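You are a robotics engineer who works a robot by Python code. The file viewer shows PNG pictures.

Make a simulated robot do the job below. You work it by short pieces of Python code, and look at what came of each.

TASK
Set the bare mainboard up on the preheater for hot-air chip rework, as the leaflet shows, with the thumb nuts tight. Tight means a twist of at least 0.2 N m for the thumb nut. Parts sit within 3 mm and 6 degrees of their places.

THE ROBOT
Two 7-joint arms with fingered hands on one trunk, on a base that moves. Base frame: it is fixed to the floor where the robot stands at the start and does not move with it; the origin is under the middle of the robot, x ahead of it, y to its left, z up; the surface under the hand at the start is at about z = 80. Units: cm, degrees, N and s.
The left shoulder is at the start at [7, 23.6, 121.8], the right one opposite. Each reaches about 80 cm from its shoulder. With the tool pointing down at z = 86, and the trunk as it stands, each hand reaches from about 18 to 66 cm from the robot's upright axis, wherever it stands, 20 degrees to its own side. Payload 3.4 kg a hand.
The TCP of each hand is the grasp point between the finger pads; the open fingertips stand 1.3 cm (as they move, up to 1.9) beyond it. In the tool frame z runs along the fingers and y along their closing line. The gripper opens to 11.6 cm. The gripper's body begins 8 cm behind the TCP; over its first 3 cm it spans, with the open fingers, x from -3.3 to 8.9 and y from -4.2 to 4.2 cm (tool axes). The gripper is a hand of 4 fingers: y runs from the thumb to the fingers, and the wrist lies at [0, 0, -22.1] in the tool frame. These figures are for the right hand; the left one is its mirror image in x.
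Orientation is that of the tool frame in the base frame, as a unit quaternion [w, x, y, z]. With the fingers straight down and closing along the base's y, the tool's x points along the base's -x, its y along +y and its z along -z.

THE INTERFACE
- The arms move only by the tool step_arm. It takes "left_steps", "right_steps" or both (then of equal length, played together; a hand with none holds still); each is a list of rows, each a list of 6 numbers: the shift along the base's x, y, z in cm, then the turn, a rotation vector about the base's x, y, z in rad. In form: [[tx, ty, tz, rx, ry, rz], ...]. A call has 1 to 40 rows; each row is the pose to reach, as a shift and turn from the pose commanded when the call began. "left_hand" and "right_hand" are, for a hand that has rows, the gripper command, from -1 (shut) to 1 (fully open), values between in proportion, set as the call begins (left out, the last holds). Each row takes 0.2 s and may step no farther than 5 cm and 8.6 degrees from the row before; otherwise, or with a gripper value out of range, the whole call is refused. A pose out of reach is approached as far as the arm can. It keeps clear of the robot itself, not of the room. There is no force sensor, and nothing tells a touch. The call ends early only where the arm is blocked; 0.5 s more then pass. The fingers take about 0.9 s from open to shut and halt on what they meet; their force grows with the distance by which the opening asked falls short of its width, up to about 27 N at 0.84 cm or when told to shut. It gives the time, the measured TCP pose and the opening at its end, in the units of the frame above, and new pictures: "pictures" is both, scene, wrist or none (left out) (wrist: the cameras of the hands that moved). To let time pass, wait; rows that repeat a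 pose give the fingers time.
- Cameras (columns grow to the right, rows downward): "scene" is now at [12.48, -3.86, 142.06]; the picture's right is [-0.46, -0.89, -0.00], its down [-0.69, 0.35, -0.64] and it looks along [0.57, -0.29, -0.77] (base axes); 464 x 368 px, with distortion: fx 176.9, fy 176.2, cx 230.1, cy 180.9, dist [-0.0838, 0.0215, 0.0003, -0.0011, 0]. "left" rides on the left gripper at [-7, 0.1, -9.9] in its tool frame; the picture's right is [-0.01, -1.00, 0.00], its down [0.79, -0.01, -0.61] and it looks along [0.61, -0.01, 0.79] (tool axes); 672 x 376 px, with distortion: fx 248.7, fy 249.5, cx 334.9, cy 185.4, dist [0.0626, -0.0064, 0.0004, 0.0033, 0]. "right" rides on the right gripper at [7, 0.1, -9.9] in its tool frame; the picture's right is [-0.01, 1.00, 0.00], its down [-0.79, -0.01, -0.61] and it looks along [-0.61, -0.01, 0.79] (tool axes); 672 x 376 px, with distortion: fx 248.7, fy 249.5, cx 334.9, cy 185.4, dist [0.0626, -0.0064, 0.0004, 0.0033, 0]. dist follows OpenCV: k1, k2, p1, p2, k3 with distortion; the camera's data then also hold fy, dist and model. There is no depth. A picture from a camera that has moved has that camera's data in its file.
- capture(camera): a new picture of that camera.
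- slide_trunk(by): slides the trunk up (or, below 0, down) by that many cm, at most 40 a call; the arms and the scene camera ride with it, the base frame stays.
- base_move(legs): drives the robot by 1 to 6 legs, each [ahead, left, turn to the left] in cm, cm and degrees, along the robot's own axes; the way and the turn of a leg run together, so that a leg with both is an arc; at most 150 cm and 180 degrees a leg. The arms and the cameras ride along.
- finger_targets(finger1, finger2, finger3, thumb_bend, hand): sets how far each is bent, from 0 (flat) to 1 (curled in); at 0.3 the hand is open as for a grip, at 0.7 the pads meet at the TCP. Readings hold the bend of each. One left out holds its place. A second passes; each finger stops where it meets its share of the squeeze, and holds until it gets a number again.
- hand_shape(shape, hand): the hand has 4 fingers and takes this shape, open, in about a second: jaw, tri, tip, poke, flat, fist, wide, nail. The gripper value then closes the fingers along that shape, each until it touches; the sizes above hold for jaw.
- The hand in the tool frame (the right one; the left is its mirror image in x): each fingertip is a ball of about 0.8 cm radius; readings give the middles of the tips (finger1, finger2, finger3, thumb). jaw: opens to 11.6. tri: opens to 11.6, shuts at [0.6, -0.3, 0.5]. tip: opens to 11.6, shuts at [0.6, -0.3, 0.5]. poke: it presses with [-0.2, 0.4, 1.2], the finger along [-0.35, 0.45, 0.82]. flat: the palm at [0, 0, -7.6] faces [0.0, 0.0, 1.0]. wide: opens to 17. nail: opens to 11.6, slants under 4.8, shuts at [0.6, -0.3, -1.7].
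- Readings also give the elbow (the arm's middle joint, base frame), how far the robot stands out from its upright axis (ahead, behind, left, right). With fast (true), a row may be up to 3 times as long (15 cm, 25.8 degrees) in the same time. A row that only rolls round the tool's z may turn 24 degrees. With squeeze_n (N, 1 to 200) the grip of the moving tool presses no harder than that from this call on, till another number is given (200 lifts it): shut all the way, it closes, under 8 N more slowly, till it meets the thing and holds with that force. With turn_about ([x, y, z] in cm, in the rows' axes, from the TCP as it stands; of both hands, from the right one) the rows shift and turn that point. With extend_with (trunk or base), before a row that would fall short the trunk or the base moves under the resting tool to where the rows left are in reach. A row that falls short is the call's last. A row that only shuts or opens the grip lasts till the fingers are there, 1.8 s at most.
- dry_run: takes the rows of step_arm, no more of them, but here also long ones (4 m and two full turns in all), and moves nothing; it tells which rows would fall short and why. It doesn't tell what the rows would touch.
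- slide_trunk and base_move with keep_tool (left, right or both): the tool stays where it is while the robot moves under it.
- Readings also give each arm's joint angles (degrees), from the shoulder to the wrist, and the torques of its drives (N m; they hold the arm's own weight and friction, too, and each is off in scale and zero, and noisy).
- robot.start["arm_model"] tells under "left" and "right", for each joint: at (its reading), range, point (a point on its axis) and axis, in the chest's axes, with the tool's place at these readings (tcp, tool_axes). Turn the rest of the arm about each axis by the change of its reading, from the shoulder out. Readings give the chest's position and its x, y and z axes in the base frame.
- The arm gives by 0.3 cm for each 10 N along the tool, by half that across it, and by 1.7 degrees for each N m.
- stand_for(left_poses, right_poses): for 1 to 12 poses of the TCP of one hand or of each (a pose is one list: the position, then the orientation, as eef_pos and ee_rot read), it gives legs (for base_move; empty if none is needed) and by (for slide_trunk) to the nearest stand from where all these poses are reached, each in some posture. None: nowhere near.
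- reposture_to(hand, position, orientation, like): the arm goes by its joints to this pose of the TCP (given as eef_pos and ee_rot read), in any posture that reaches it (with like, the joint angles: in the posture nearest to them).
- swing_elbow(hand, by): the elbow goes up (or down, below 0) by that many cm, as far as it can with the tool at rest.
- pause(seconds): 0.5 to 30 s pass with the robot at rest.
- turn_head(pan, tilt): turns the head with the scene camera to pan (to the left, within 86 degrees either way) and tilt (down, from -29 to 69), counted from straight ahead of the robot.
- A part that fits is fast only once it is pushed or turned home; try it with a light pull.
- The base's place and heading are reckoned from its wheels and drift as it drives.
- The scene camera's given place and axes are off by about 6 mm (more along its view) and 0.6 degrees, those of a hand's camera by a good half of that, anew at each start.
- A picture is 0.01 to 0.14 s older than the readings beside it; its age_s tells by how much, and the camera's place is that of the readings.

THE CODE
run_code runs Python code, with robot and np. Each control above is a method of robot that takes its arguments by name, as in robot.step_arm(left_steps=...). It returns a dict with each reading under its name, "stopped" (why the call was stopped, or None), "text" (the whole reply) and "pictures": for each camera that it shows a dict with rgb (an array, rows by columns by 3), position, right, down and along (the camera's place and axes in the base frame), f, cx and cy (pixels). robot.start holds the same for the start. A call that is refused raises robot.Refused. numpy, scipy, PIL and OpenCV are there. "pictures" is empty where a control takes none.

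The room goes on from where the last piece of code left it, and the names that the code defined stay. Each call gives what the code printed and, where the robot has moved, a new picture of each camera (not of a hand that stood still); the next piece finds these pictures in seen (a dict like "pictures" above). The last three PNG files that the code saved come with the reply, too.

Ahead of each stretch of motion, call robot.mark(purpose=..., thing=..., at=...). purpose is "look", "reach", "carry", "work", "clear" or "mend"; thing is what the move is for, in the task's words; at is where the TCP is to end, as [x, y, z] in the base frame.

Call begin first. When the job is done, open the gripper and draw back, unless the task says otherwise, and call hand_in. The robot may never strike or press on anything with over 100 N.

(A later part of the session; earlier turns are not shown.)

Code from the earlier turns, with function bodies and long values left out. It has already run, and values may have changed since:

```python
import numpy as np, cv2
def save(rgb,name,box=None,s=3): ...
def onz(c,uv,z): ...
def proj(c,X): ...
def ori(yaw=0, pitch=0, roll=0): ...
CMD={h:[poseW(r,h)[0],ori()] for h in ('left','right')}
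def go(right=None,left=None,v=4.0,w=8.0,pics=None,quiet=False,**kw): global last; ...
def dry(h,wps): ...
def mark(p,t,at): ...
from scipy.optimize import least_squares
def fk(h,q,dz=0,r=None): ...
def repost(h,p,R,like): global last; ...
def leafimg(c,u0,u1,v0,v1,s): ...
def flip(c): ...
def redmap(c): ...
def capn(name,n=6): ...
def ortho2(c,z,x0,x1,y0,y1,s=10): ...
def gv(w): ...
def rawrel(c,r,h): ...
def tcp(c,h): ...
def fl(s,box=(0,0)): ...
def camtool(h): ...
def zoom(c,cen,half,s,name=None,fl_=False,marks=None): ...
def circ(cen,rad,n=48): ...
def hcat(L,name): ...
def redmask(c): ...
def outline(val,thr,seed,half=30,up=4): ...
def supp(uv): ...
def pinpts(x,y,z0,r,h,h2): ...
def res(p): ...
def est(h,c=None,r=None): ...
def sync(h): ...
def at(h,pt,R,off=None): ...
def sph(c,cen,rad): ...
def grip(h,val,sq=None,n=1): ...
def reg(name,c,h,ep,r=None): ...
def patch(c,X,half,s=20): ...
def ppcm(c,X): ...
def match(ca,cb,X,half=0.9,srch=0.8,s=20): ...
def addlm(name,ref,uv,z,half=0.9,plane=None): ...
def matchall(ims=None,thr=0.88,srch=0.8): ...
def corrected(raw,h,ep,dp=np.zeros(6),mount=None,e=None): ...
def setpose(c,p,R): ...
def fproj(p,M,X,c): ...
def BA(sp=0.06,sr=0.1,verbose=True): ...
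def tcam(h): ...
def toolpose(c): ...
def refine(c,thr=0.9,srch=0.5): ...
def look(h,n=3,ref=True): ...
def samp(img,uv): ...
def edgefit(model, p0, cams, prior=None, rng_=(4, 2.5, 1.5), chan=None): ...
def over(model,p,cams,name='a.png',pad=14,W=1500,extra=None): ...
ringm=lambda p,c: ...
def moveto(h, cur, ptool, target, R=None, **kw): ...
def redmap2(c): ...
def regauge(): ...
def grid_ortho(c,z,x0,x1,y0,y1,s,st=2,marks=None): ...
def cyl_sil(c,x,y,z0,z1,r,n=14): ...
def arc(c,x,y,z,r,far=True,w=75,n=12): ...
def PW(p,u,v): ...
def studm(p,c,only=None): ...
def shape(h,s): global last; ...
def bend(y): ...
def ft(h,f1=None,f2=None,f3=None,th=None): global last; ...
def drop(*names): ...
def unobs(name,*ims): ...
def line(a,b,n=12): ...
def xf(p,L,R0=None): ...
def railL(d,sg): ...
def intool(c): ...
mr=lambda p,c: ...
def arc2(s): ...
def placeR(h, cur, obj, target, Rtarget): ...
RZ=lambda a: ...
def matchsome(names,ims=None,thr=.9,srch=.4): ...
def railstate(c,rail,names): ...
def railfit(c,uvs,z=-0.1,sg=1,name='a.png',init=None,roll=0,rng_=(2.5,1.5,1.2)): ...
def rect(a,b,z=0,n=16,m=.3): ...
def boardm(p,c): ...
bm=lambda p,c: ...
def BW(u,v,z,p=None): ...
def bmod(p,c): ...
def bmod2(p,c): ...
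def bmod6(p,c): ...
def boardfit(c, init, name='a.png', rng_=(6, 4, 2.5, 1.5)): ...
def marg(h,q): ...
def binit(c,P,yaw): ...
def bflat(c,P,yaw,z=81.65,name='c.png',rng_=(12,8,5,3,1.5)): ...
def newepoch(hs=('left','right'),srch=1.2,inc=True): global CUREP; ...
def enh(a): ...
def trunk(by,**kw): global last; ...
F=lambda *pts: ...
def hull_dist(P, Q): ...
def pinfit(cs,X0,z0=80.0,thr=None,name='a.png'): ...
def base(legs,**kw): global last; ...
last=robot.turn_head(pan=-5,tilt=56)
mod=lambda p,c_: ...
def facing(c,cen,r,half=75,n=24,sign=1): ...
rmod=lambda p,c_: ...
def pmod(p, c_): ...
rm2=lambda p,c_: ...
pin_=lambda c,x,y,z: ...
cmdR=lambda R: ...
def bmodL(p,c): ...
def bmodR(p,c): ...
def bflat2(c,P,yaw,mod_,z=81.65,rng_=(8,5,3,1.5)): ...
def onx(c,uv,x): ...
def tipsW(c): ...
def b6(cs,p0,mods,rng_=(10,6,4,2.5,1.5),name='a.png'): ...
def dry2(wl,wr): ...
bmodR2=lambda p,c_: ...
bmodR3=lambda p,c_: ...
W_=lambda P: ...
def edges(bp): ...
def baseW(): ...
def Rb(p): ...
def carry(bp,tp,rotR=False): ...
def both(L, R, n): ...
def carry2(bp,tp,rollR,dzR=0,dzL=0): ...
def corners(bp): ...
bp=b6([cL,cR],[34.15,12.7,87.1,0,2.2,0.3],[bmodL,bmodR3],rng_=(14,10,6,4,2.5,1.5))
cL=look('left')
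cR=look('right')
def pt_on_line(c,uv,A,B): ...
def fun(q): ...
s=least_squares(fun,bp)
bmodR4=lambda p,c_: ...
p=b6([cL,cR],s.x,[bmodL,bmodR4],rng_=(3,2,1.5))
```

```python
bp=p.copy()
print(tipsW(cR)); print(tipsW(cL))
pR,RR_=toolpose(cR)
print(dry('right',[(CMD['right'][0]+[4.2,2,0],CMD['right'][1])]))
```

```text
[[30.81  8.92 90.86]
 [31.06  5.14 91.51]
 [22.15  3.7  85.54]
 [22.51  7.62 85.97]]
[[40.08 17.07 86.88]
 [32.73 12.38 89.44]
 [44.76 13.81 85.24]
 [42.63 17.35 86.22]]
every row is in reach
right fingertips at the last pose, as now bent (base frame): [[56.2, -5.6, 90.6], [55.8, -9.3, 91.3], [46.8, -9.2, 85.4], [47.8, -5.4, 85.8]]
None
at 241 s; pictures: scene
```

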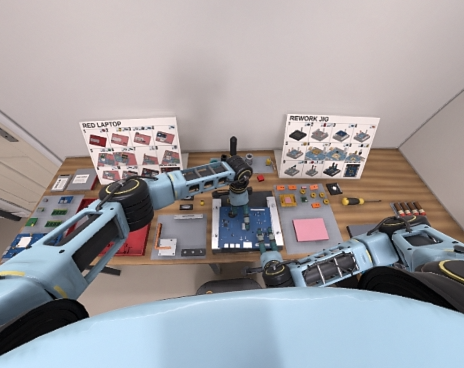

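```python
th=np.array(last['right_fingertips'][3]); Rn=RZ(-5)*RR_
w1=moveto('right',cR,th,[24.3,9.1,85.85],Rn); w2=moveto('right',cR,th,[26.9,9.2,85.82],Rn); w3=moveto('right',cR,th,[26.9,9.2,86.85],Rn)
dry('right',[w1,w2,w3])
mark('carry','mainboard',w3[0])
go(right=[(*w1,1.2),(*w2,0.8),(*w3,0.35)])
cL=look('left'); cR=look('right'); print(tipsW(cR))
p=b6([cL,cR],bp+[0,0,.35,0,2.8,0],[bmodL,bmodR4]); corners(p)
save(flip(cR),'b.png',None,2.2)
```

```text
every row is in reach
right fingertips at the last pose, as now bent (base frame): [[56.3, -6.8, 91.5], [55.6, -10.4, 92.2], [46.6, -9.6, 86.2], [47.9, -5.8, 86.7]]
right pos [26.79  7.66 86.84] err [-0.3  -0.29  0.01] rot err [0.46 0.14 0.4 ] w 8.1 bend [0.01, 0.0, 0.71, 0.68] J [36.7, 40.6, -103.0, 127.0, 5.2, -94.8, 100.1]
L_107 tcp [41.53 15.45 87.19] -cmd [ 0.16 -0.06 -0.25] [-0.46 -0.41  1.03] fit (4, 0.23, array([-0.02,  0.01, -0.03,  0.06,  0.01,  0.03]))
R_108 tcp [27.21  7.3  86.92] -cmd [ 0.12 -0.65  0.08] [0.4  0.15 1.4 ] fit (3, 0.31, array([ 0.01, -0.  ,  0.02, -0.02, -0.03,  0.03]))
[[35.16  9.77 91.5 ]
 [35.1   5.97 92.15]
 [26.63  5.44 86.83]
 [26.78  9.16 86.62]]
edgefit [34.32 12.97 87.36 -2.12  1.03 -1.11] rms 0.29
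8 10 [[42.51 22.8  86.69]]
8 -10 [[42.13  2.82 87.43]]
-4.7 10 [[29.81 23.05 86.91]]
-4.7 -10 [[29.43  3.07 87.66]]
-8 -3.7 [[26.25  9.43 87.48]]
at 243 s; pictures: scene, right, a.png, b.png
```

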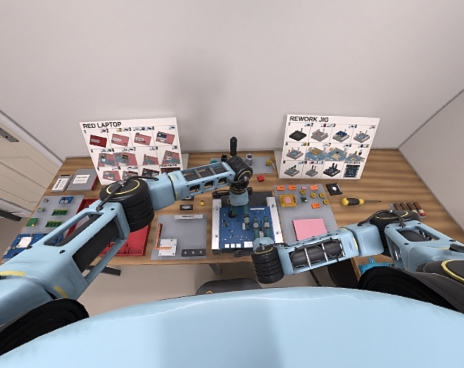

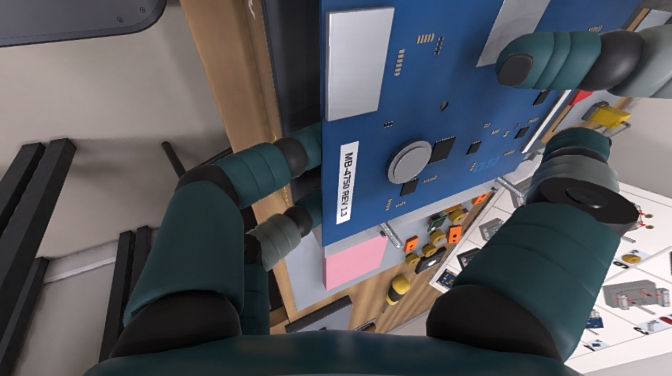

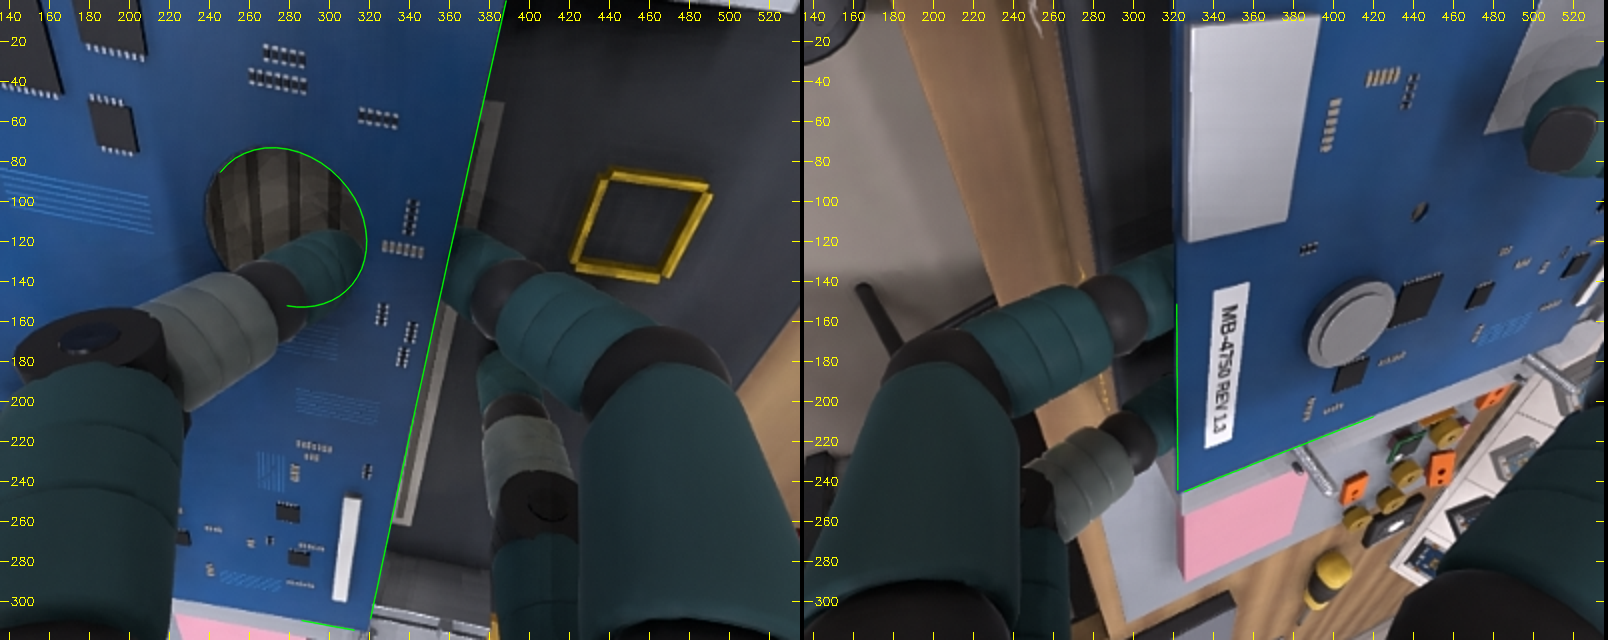

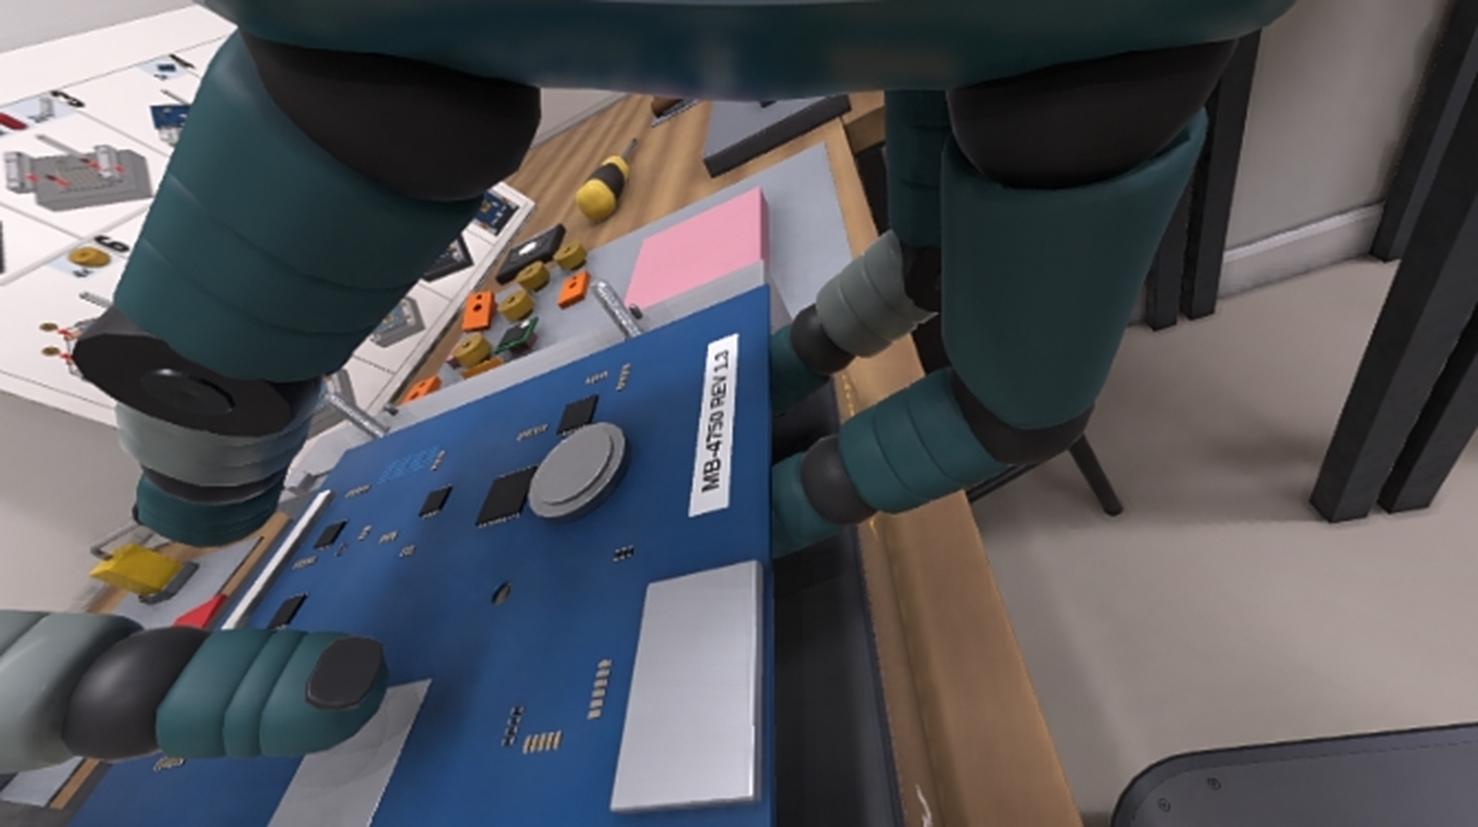

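```python
bp=p.copy()
wL=[CMD['left'][0]+[0.45,-0.13,-0.05],RZ(1.45)*CMD['left'][1]]
wR=[CMD['right'][0]+[0.78,-0.5,-0.1],RZ(1.45)*CMD['right'][1]]
mark('carry','mainboard',wR[0])
go(**both([wL],[wR],[4]))
cL=look('left'); cR=look('right'); print(tipsW(cR)); print(tipsW(cL))
p=b6([cL,cR],bp+[.6,-.29,-.05,0.5,0,1.45],[bmodL,bmodR4]); corners(p)
save(flip(cR),'b.png',None,2.2);save(flip(cL),'c.png',None,2.2)
```

```text
right pos [27.63  7.09 86.75] err [-0.24 -0.36  0.02] rot err [0.53 0.25 0.55] w 8.09 bend [0.01, 0.0, 0.72, 0.68] J [37.6, 42.2, -102.9, 127.0, 5.4, -92.3, 98.2]
left pos [41.65 15.26 87.11] err [-0.16 -0.12 -0.28] rot err [-0.46 -0.37  0.01] w 1.23 bend [0.67, 0.01, 0.51, 0.68] J [59.8, -3.3, -91.8, 57.4, -108.7, 76.5, 67.6]
L_109 tcp [41.96 15.27 87.16] -cmd [ 0.14 -0.1  -0.22] [-0.34 -0.28  0.95] fit (4, 0.1, array([ 0.01, -0.  ,  0.  , -0.  , -0.01,  0.01]))
R_110 tcp [27.93  6.91 86.8 ] -cmd [ 0.07 -0.55  0.07] [0.57 0.04 1.4 ] fit (3, 0.35, array([ 0.03,  0.01,  0.02, -0.02, -0.04,  0.08]))
[[35.81  9.56 91.41]
 [35.84  5.76 92.05]
 [27.4   5.03 86.71]
 [27.46  8.75 86.51]]
[[40.39 16.97 86.86]
 [33.28 12.13 89.5 ]
 [45.02 13.76 85.3 ]
 [42.95 17.32 86.22]]
edgefit [34.82 12.58 87.28 -1.75  1.07  0.93] rms 0.33
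8 10 [[42.65 22.7  86.66]]
8 -10 [[42.98  2.71 87.27]]
-4.7 10 [[29.96 22.5  86.9 ]]
-4.7 -10 [[30.29  2.51 87.51]]
-8 -3.7 [[26.88  8.75 87.38]]
at 245 s; pictures: scene, right, left, a.png, b.png, c.png
```

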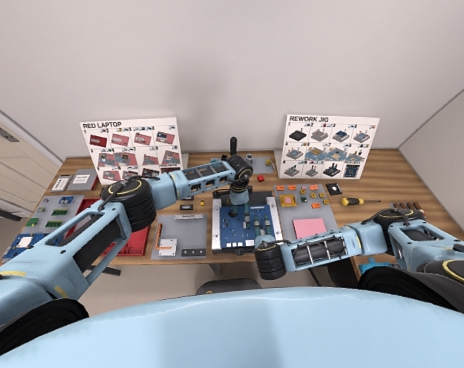

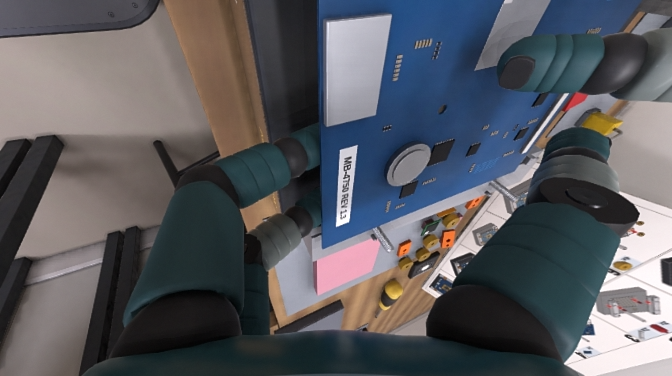

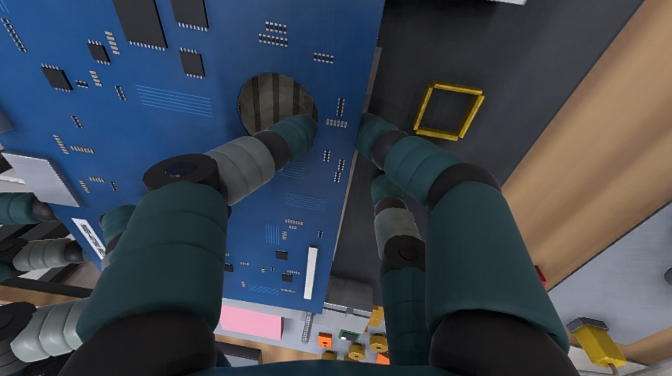

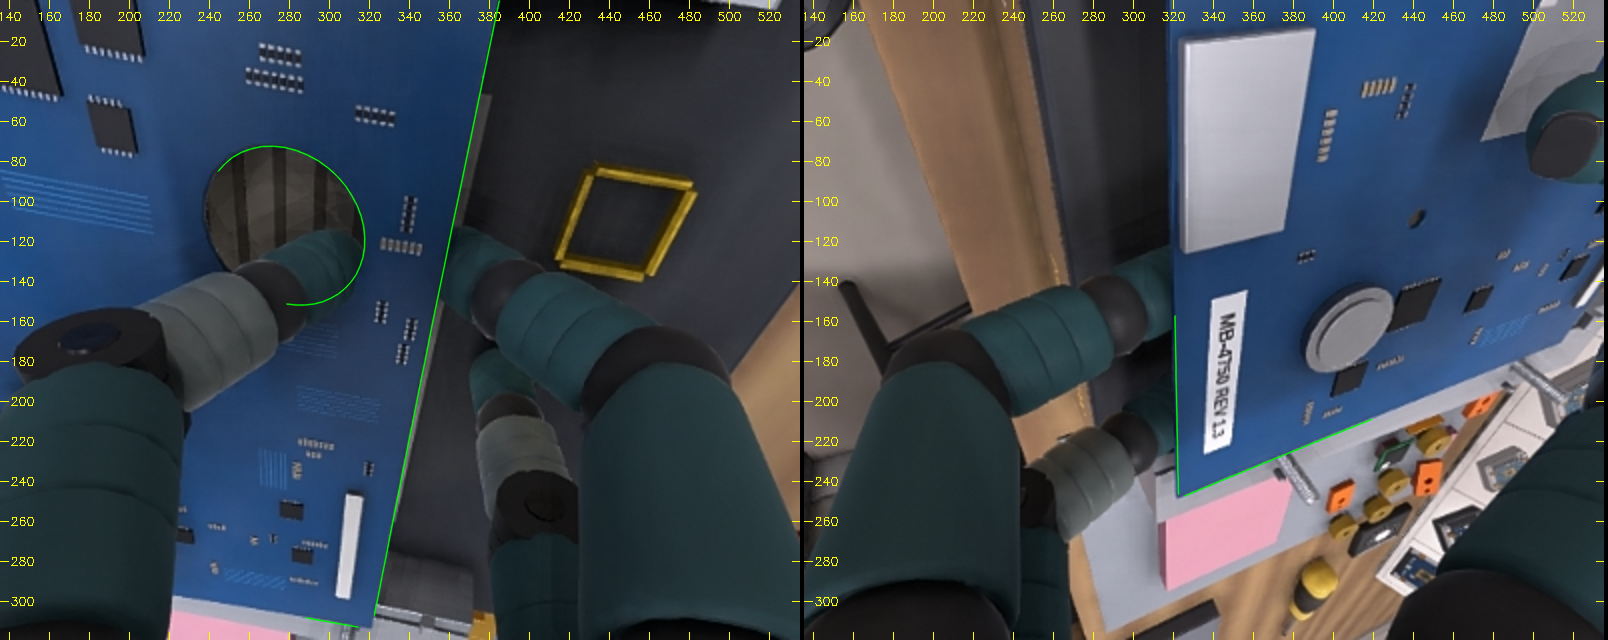

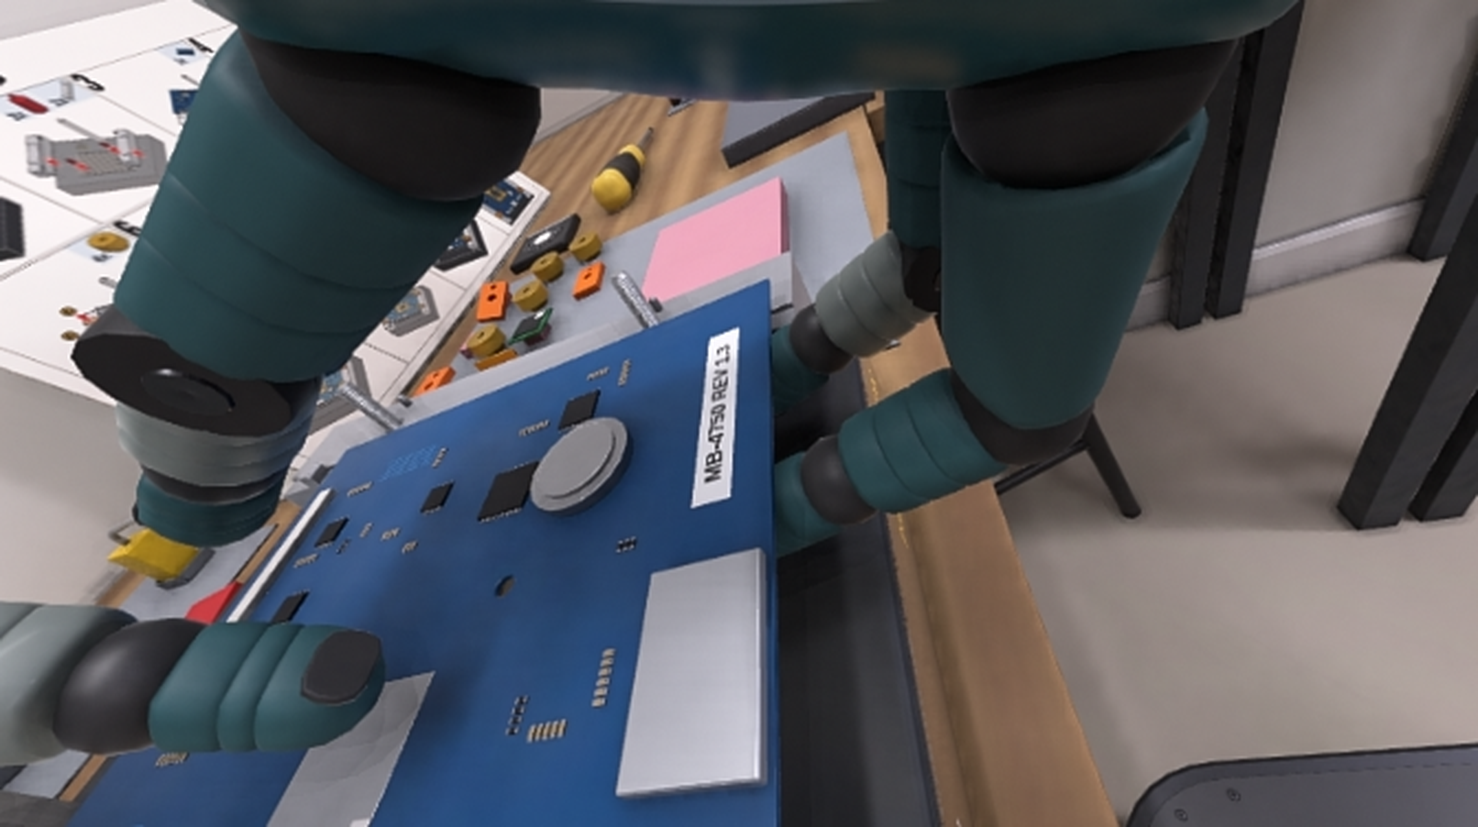

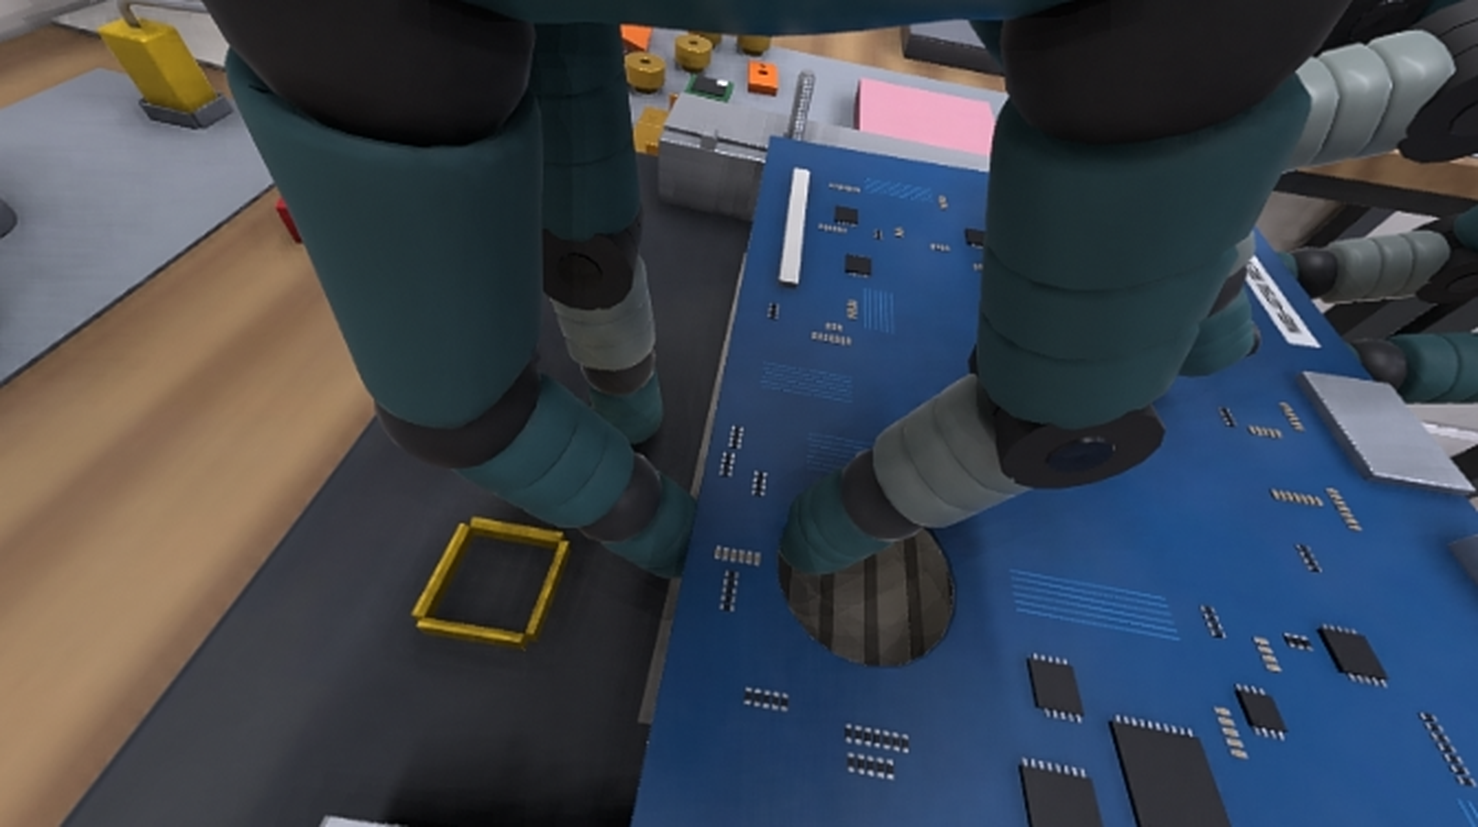

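```python
bp=p.copy()
wL=[CMD['left'][0]+[0.0,0.0,-0.12],CMD['left'][1]]
wR1=[CMD['right'][0]+[0.0,0.14,-0.15],CMD['right'][1]]; wR=[CMD['right'][0]+[0.0,0.14,-0.8],CMD['right'][1]]
mark('carry','mainboard',wR[0])
go(**both([wL,wL],[wR1,wR],[1,2]))
cL=look('left'); cR=look('right'); print(tipsW(cR)); print(tipsW(cL))
p=b6([cL,cR],bp+[0,.07,-.15,1.2,0.5,-.4],[bmodL,bmodR4]); corners(p)
zoom(cL,(310,315),(70,40),8,'b.png'); zoom(cR,(400,210),(110,60),6,'c.png')
```

```text
right pos [27.65  7.31 86.14] err [-0.21 -0.29  0.21] rot err [0.53 0.25 0.55] w 8.09 bend [0.01, 0.0, 0.72, 0.68] J [37.2, 41.6, -102.9, 125.3, 5.1, -91.3, 98.3]
left pos [41.62 15.24 87.1 ] err [-0.19 -0.13 -0.17] rot err [-0.45 -0.54 -0.23] w 1.23 bend [0.67, 0.01, 0.51, 0.68] J [59.8, -3.2, -91.9, 57.6, -108.8, 76.4, 67.7]
L_111 tcp [41.94 15.25 87.15] -cmd [ 0.12 -0.12 -0.11] [-0.43 -0.44  0.9 ] fit (4, 0.13, array([ 0.  , -0.  ,  0.  , -0.01, -0.01,  0.01]))
R_112 tcp [28.12  6.98 86.07] -cmd [ 0.25 -0.61  0.14] [0.59 0.06 1.38] fit (2, 0.24, array([ 0.  ,  0.01, -0.03,  0.06,  0.04,  0.02]))
[[36.    9.62 90.68]
 [36.03  5.83 91.32]
 [27.75  5.03 85.98]
 [27.64  8.82 85.79]]
[[40.37 16.95 86.85]
 [33.25 12.12 89.47]
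 [45.07 13.72 85.33]
 [42.93 17.3  86.21]]
edgefit [34.79 12.52 87.14 -0.61  1.    1.11] rms 0.25
8 10 [[42.59 22.68 86.73]]
8 -10 [[42.98  2.68 86.94]]
-4.7 10 [[29.89 22.43 86.96]]
-4.7 -10 [[30.28  2.43 87.17]]
-8 -3.7 [[26.86  8.67 87.16]]
b.png origin 240 275 scale 8
c.png origin 290 150 scale 6
at 246 s; pictures: scene, right, a.png, b.png, c.png
```

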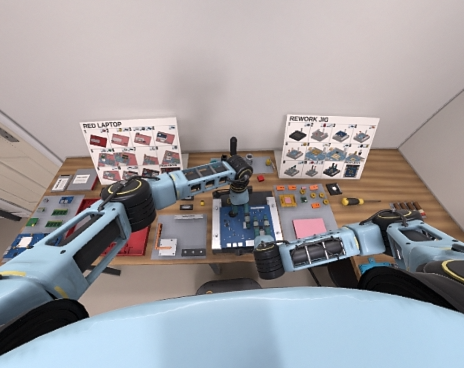

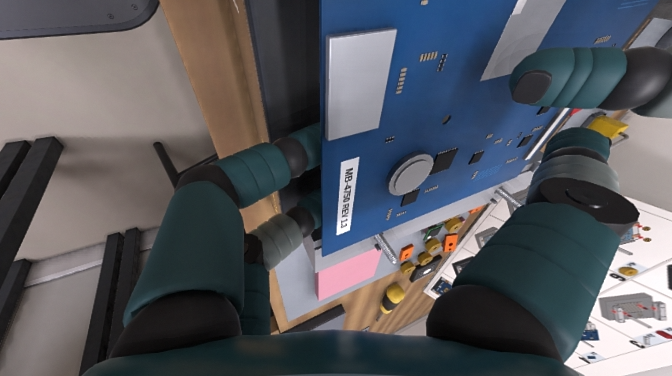

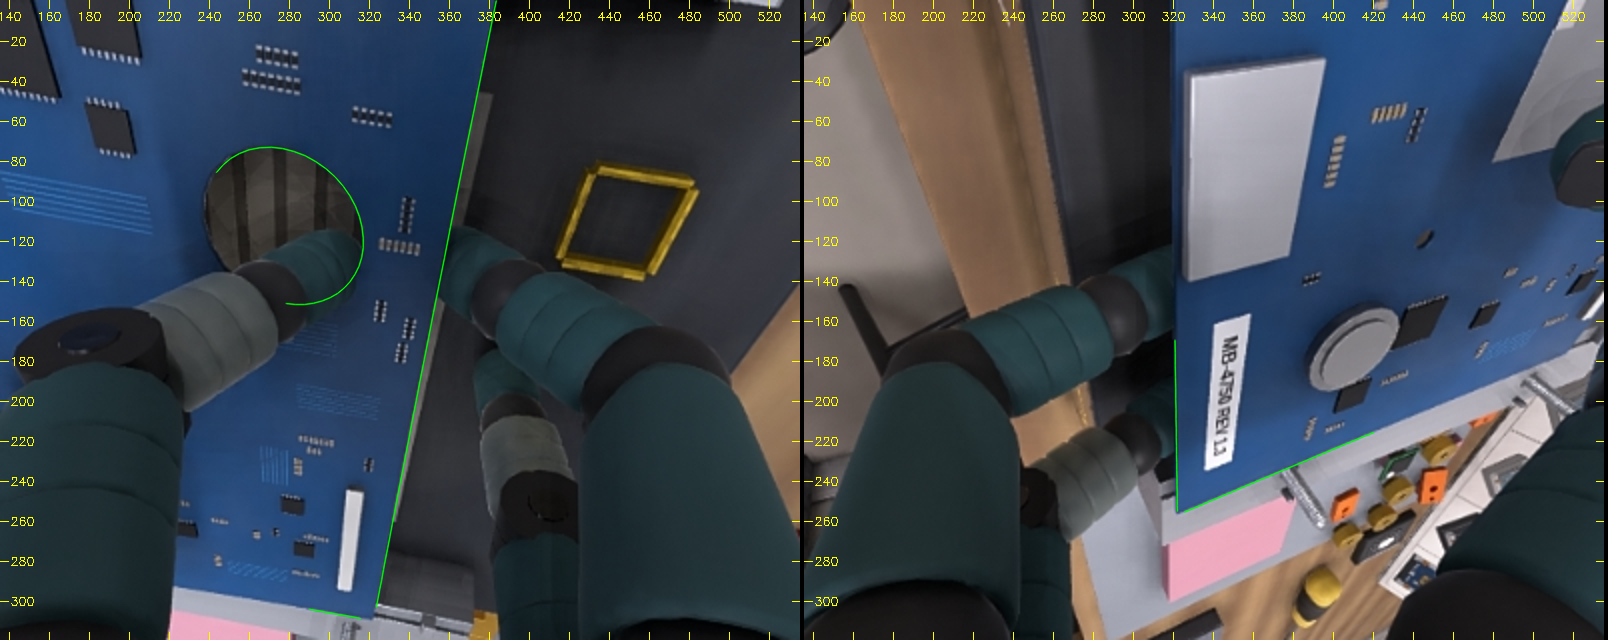

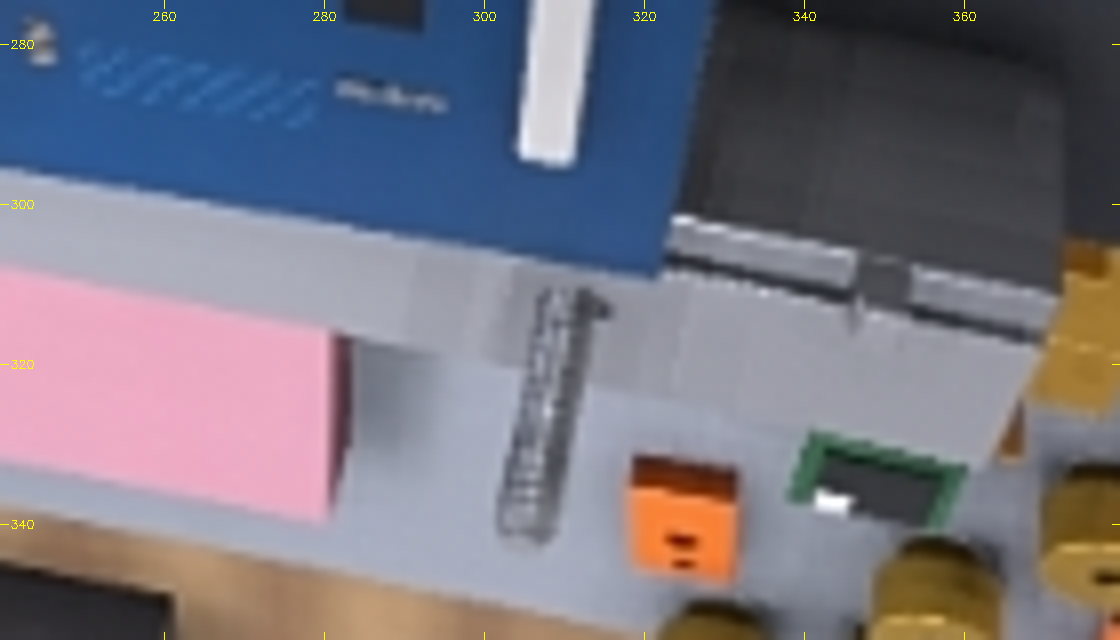

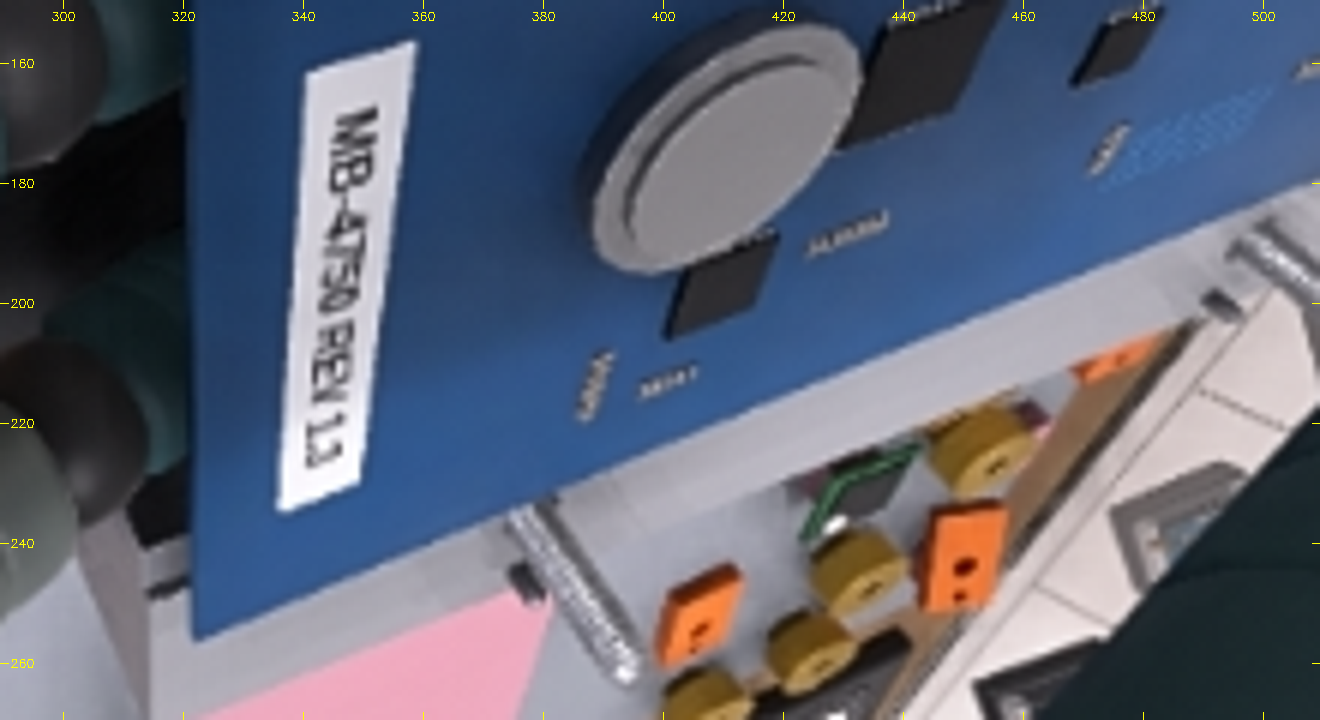

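```python
bp=p.copy()
mark('clear','mainboard',[37,25,97])
ft('left',f1=0.625,th=0.59)
cL=look('left'); print(tipsW(cL)); save(flip(cL),'a.png',None,2.2)
```

```text
None [[-1.9, 2.15, 0.51], [1.93, 9.26, -1.09], [1.93, -2.99, 1.52], [-1.91, -2.88, 0.58]] [0.61, 0.01, 0.51, 0.59] 3.32
L_113 tcp [42.06 15.12 87.06] -cmd [ 0.25 -0.26 -0.21] [-0.45 -0.62  0.86] fit (4, 0.13, array([-0.02,  0.01, -0.02,  0.05,  0.02, -0.03]))
[[39.63 16.7  86.81]
 [33.37 11.99 89.35]
 [45.08 13.56 85.19]
 [44.56 17.38 86.09]]
at 247 s; pictures: scene, left, a.png
```

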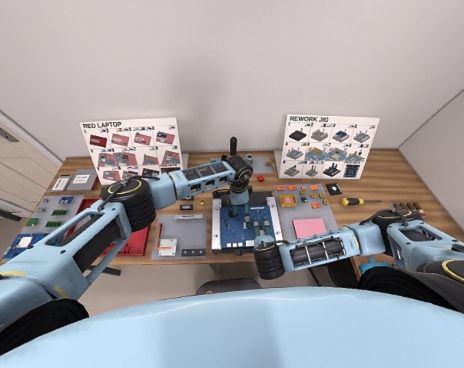

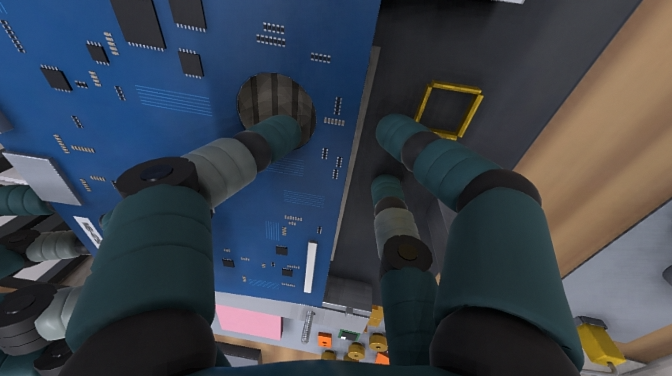

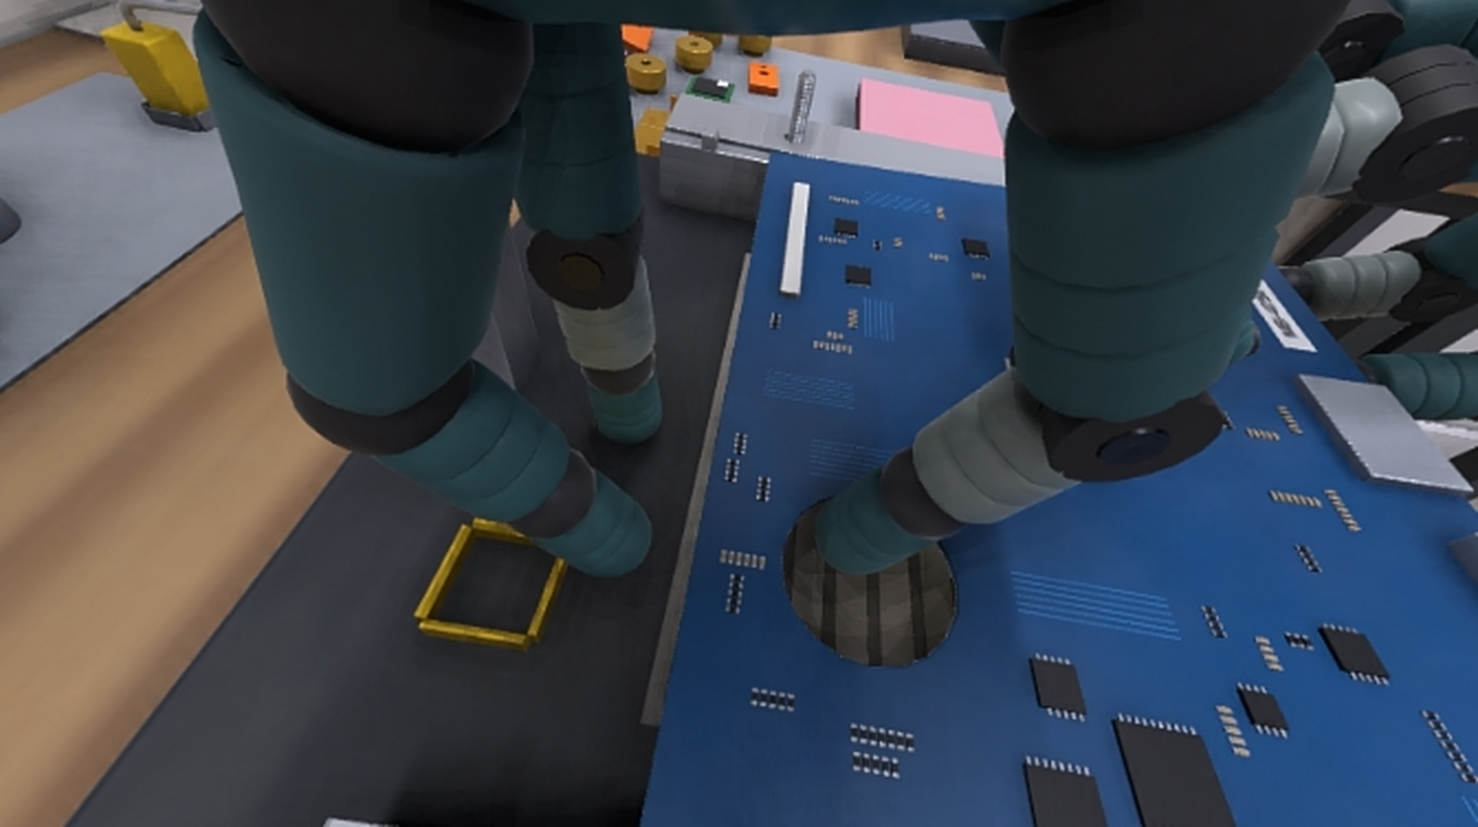

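```python
tf=np.array(last['right_fingertips']); mid=(tf[2]+tf[3])/2; pR,RR_=toolpose(cR)
L1=[CMD['left'][0]+[-0.3,0.3,5.0],CMD['left'][1]]; L2=[np.array([36.,27,97]),ori(90)]
R1=moveto('right',cR,mid,[25.5,7.4,85.9],RR_); R2=moveto('right',cR,mid,[25.4,12.7,87.2],RR_)
dry2([L1,L2],[R1,R2])
mark('reach','mainboard',R2[0])
go(**both([L1,L2],[R1,R2],[3,4]))
cL=look('left'); cR=look('right'); print(tipsW(cR))
save(flip(cR),'b.png',None,2.2);save(flip(cL),'c.png',None,2.2)
```

```text
every row is in reach
left fingertips at the last pose, as now bent (base frame): [[58.1, 12.1, 95.9], [50.5, 9.5, 97.5], [62.6, 7.5, 95.0], [63.0, 11.3, 95.8]]
right fingertips at the last pose, as now bent (base frame): [[55.6, -1.0, 91.9], [55.0, -4.7, 92.6], [46.7, -4.0, 87.3], [47.3, -0.3, 87.1]]
right pos [25.44 12.99 87.37] err [-0.13 -0.38  0.12] rot err [0.46 0.3  0.45] w 8.09 bend [0.01, 0.0, 0.72, 0.68] J [35.5, 29.0, -102.5, 122.7, 6.3, -101.4, 100.6]
left pos [35.88 27.25 96.62] err [-0.12  0.25 -0.38] rot err [-0.3  -0.35 -0.14] w 2.92 bend [0.62, 0.01, 0.5, 0.59] J [67.6, 31.1, -91.9, 111.9, -113.3, 84.4, 79.9]
L_114 tcp [36.1  27.05 96.51] -cmd [ 0.1   0.05 -0.49] [-0.28 -0.25  1.  ] fit (4, 0.13, array([-0.04,  0.02,  0.  ,  0.02,  0.03, -0.01]))
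R_115 tcp [25.77 12.65 87.34] -cmd [ 0.2  -0.71  0.09] [0.34 0.26 1.37] fit None
[[33.67 15.32 91.91]
 [33.7  11.52 92.56]
 [25.4  10.71 87.25]
 [25.29 14.5  87.05]]
at 249 s; pictures: scene, right, left, b.png, c.png
```

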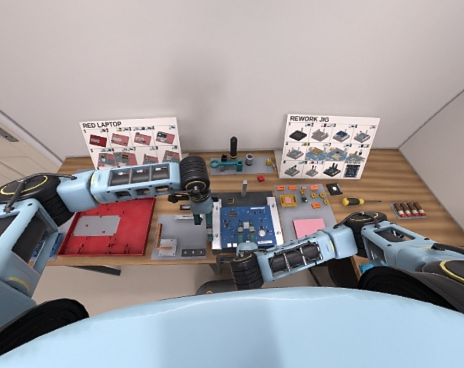

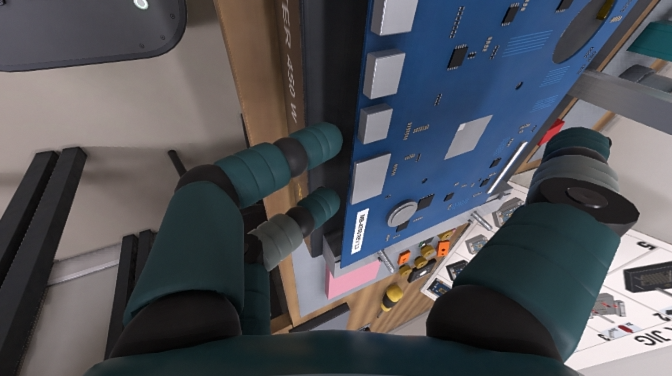

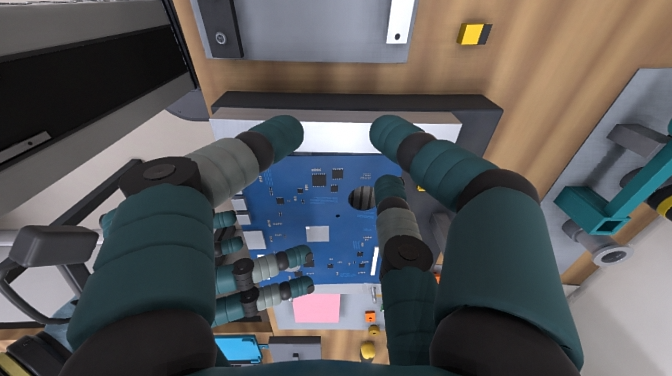

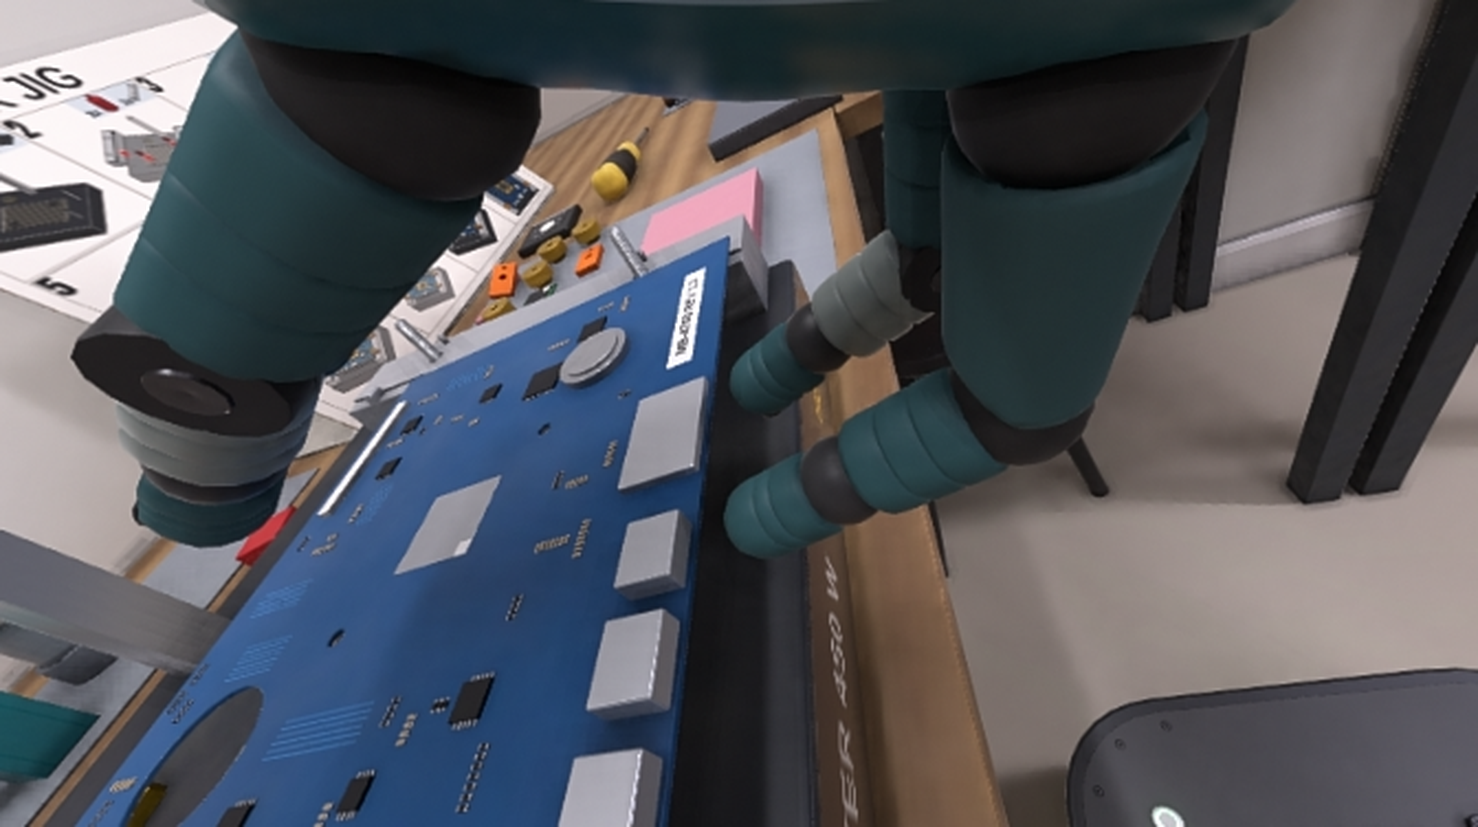

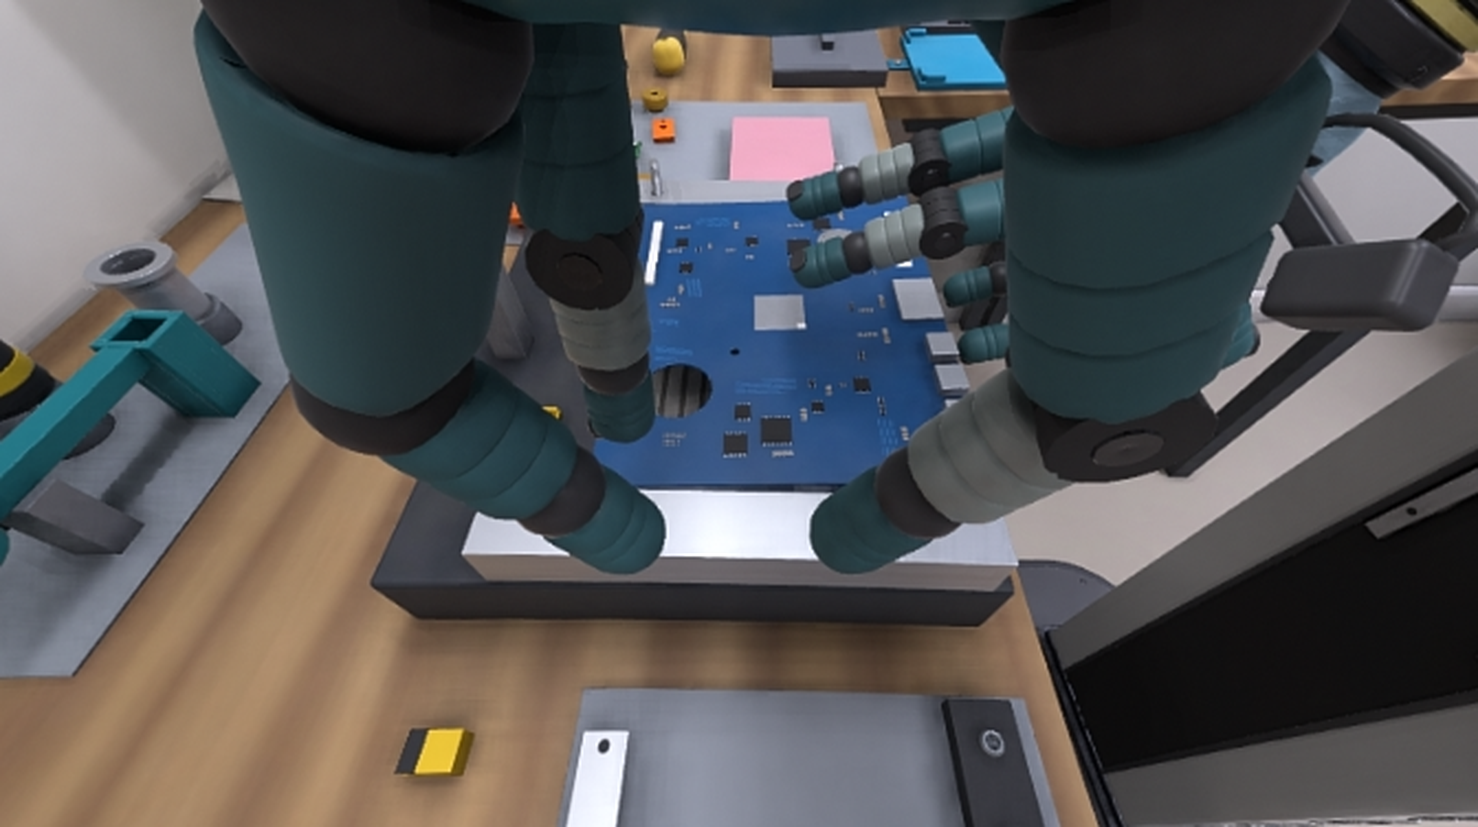

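```python
mL=lambda p,c_: xf(p,[circ([4.76,4.96,0],1.6)[12:36],line([-1,10,0],[6,10,0],20),line([1,-10,0],[7,-10,0],15),line([-1.27,-1.27,0],[1.27,-1.27,0],6),line([-1.27,1.27,0],[1.27,1.27,0],6),line([1.27,-1.2,0],[1.27,1.2,0],6),line([-1.27,-1.2,0],[-1.27,0.8,0],6)])
mR=lambda p,c_: xf(p,[line([-7.8,-10,0],[7,-10,0],25),line([-8,-9.8,0],[-8,-4.5,0],20),circ([4.76,4.96,0],1.6),line([-1.27,-1.27,0],[1.27,-1.27,0],6),line([1.27,-1.2,0],[1.27,1.2,0],6)])
p=b6([cL,cR],[34.8,12.55,87.05,0,1.9,1],[mL,mR],rng_=(4,2.5,1.5)); corners(p)
zoom(cL,(300,150),(100,50),7,'b.png')
```

```text
edgefit [34.73 12.61 87.03 -0.36  2.15 -0.31] rms 0.43
8 10 [[42.77 22.57 86.5 ]]
8 -10 [[42.66  2.57 86.63]]
-4.7 10 [[30.08 22.64 86.98]]
-4.7 -10 [[29.97  2.64 87.11]]
-8 -3.7 [[26.71  8.95 87.19]]
b.png origin 200 100 scale 7
at 249 s; pictures: a.png, b.png
```

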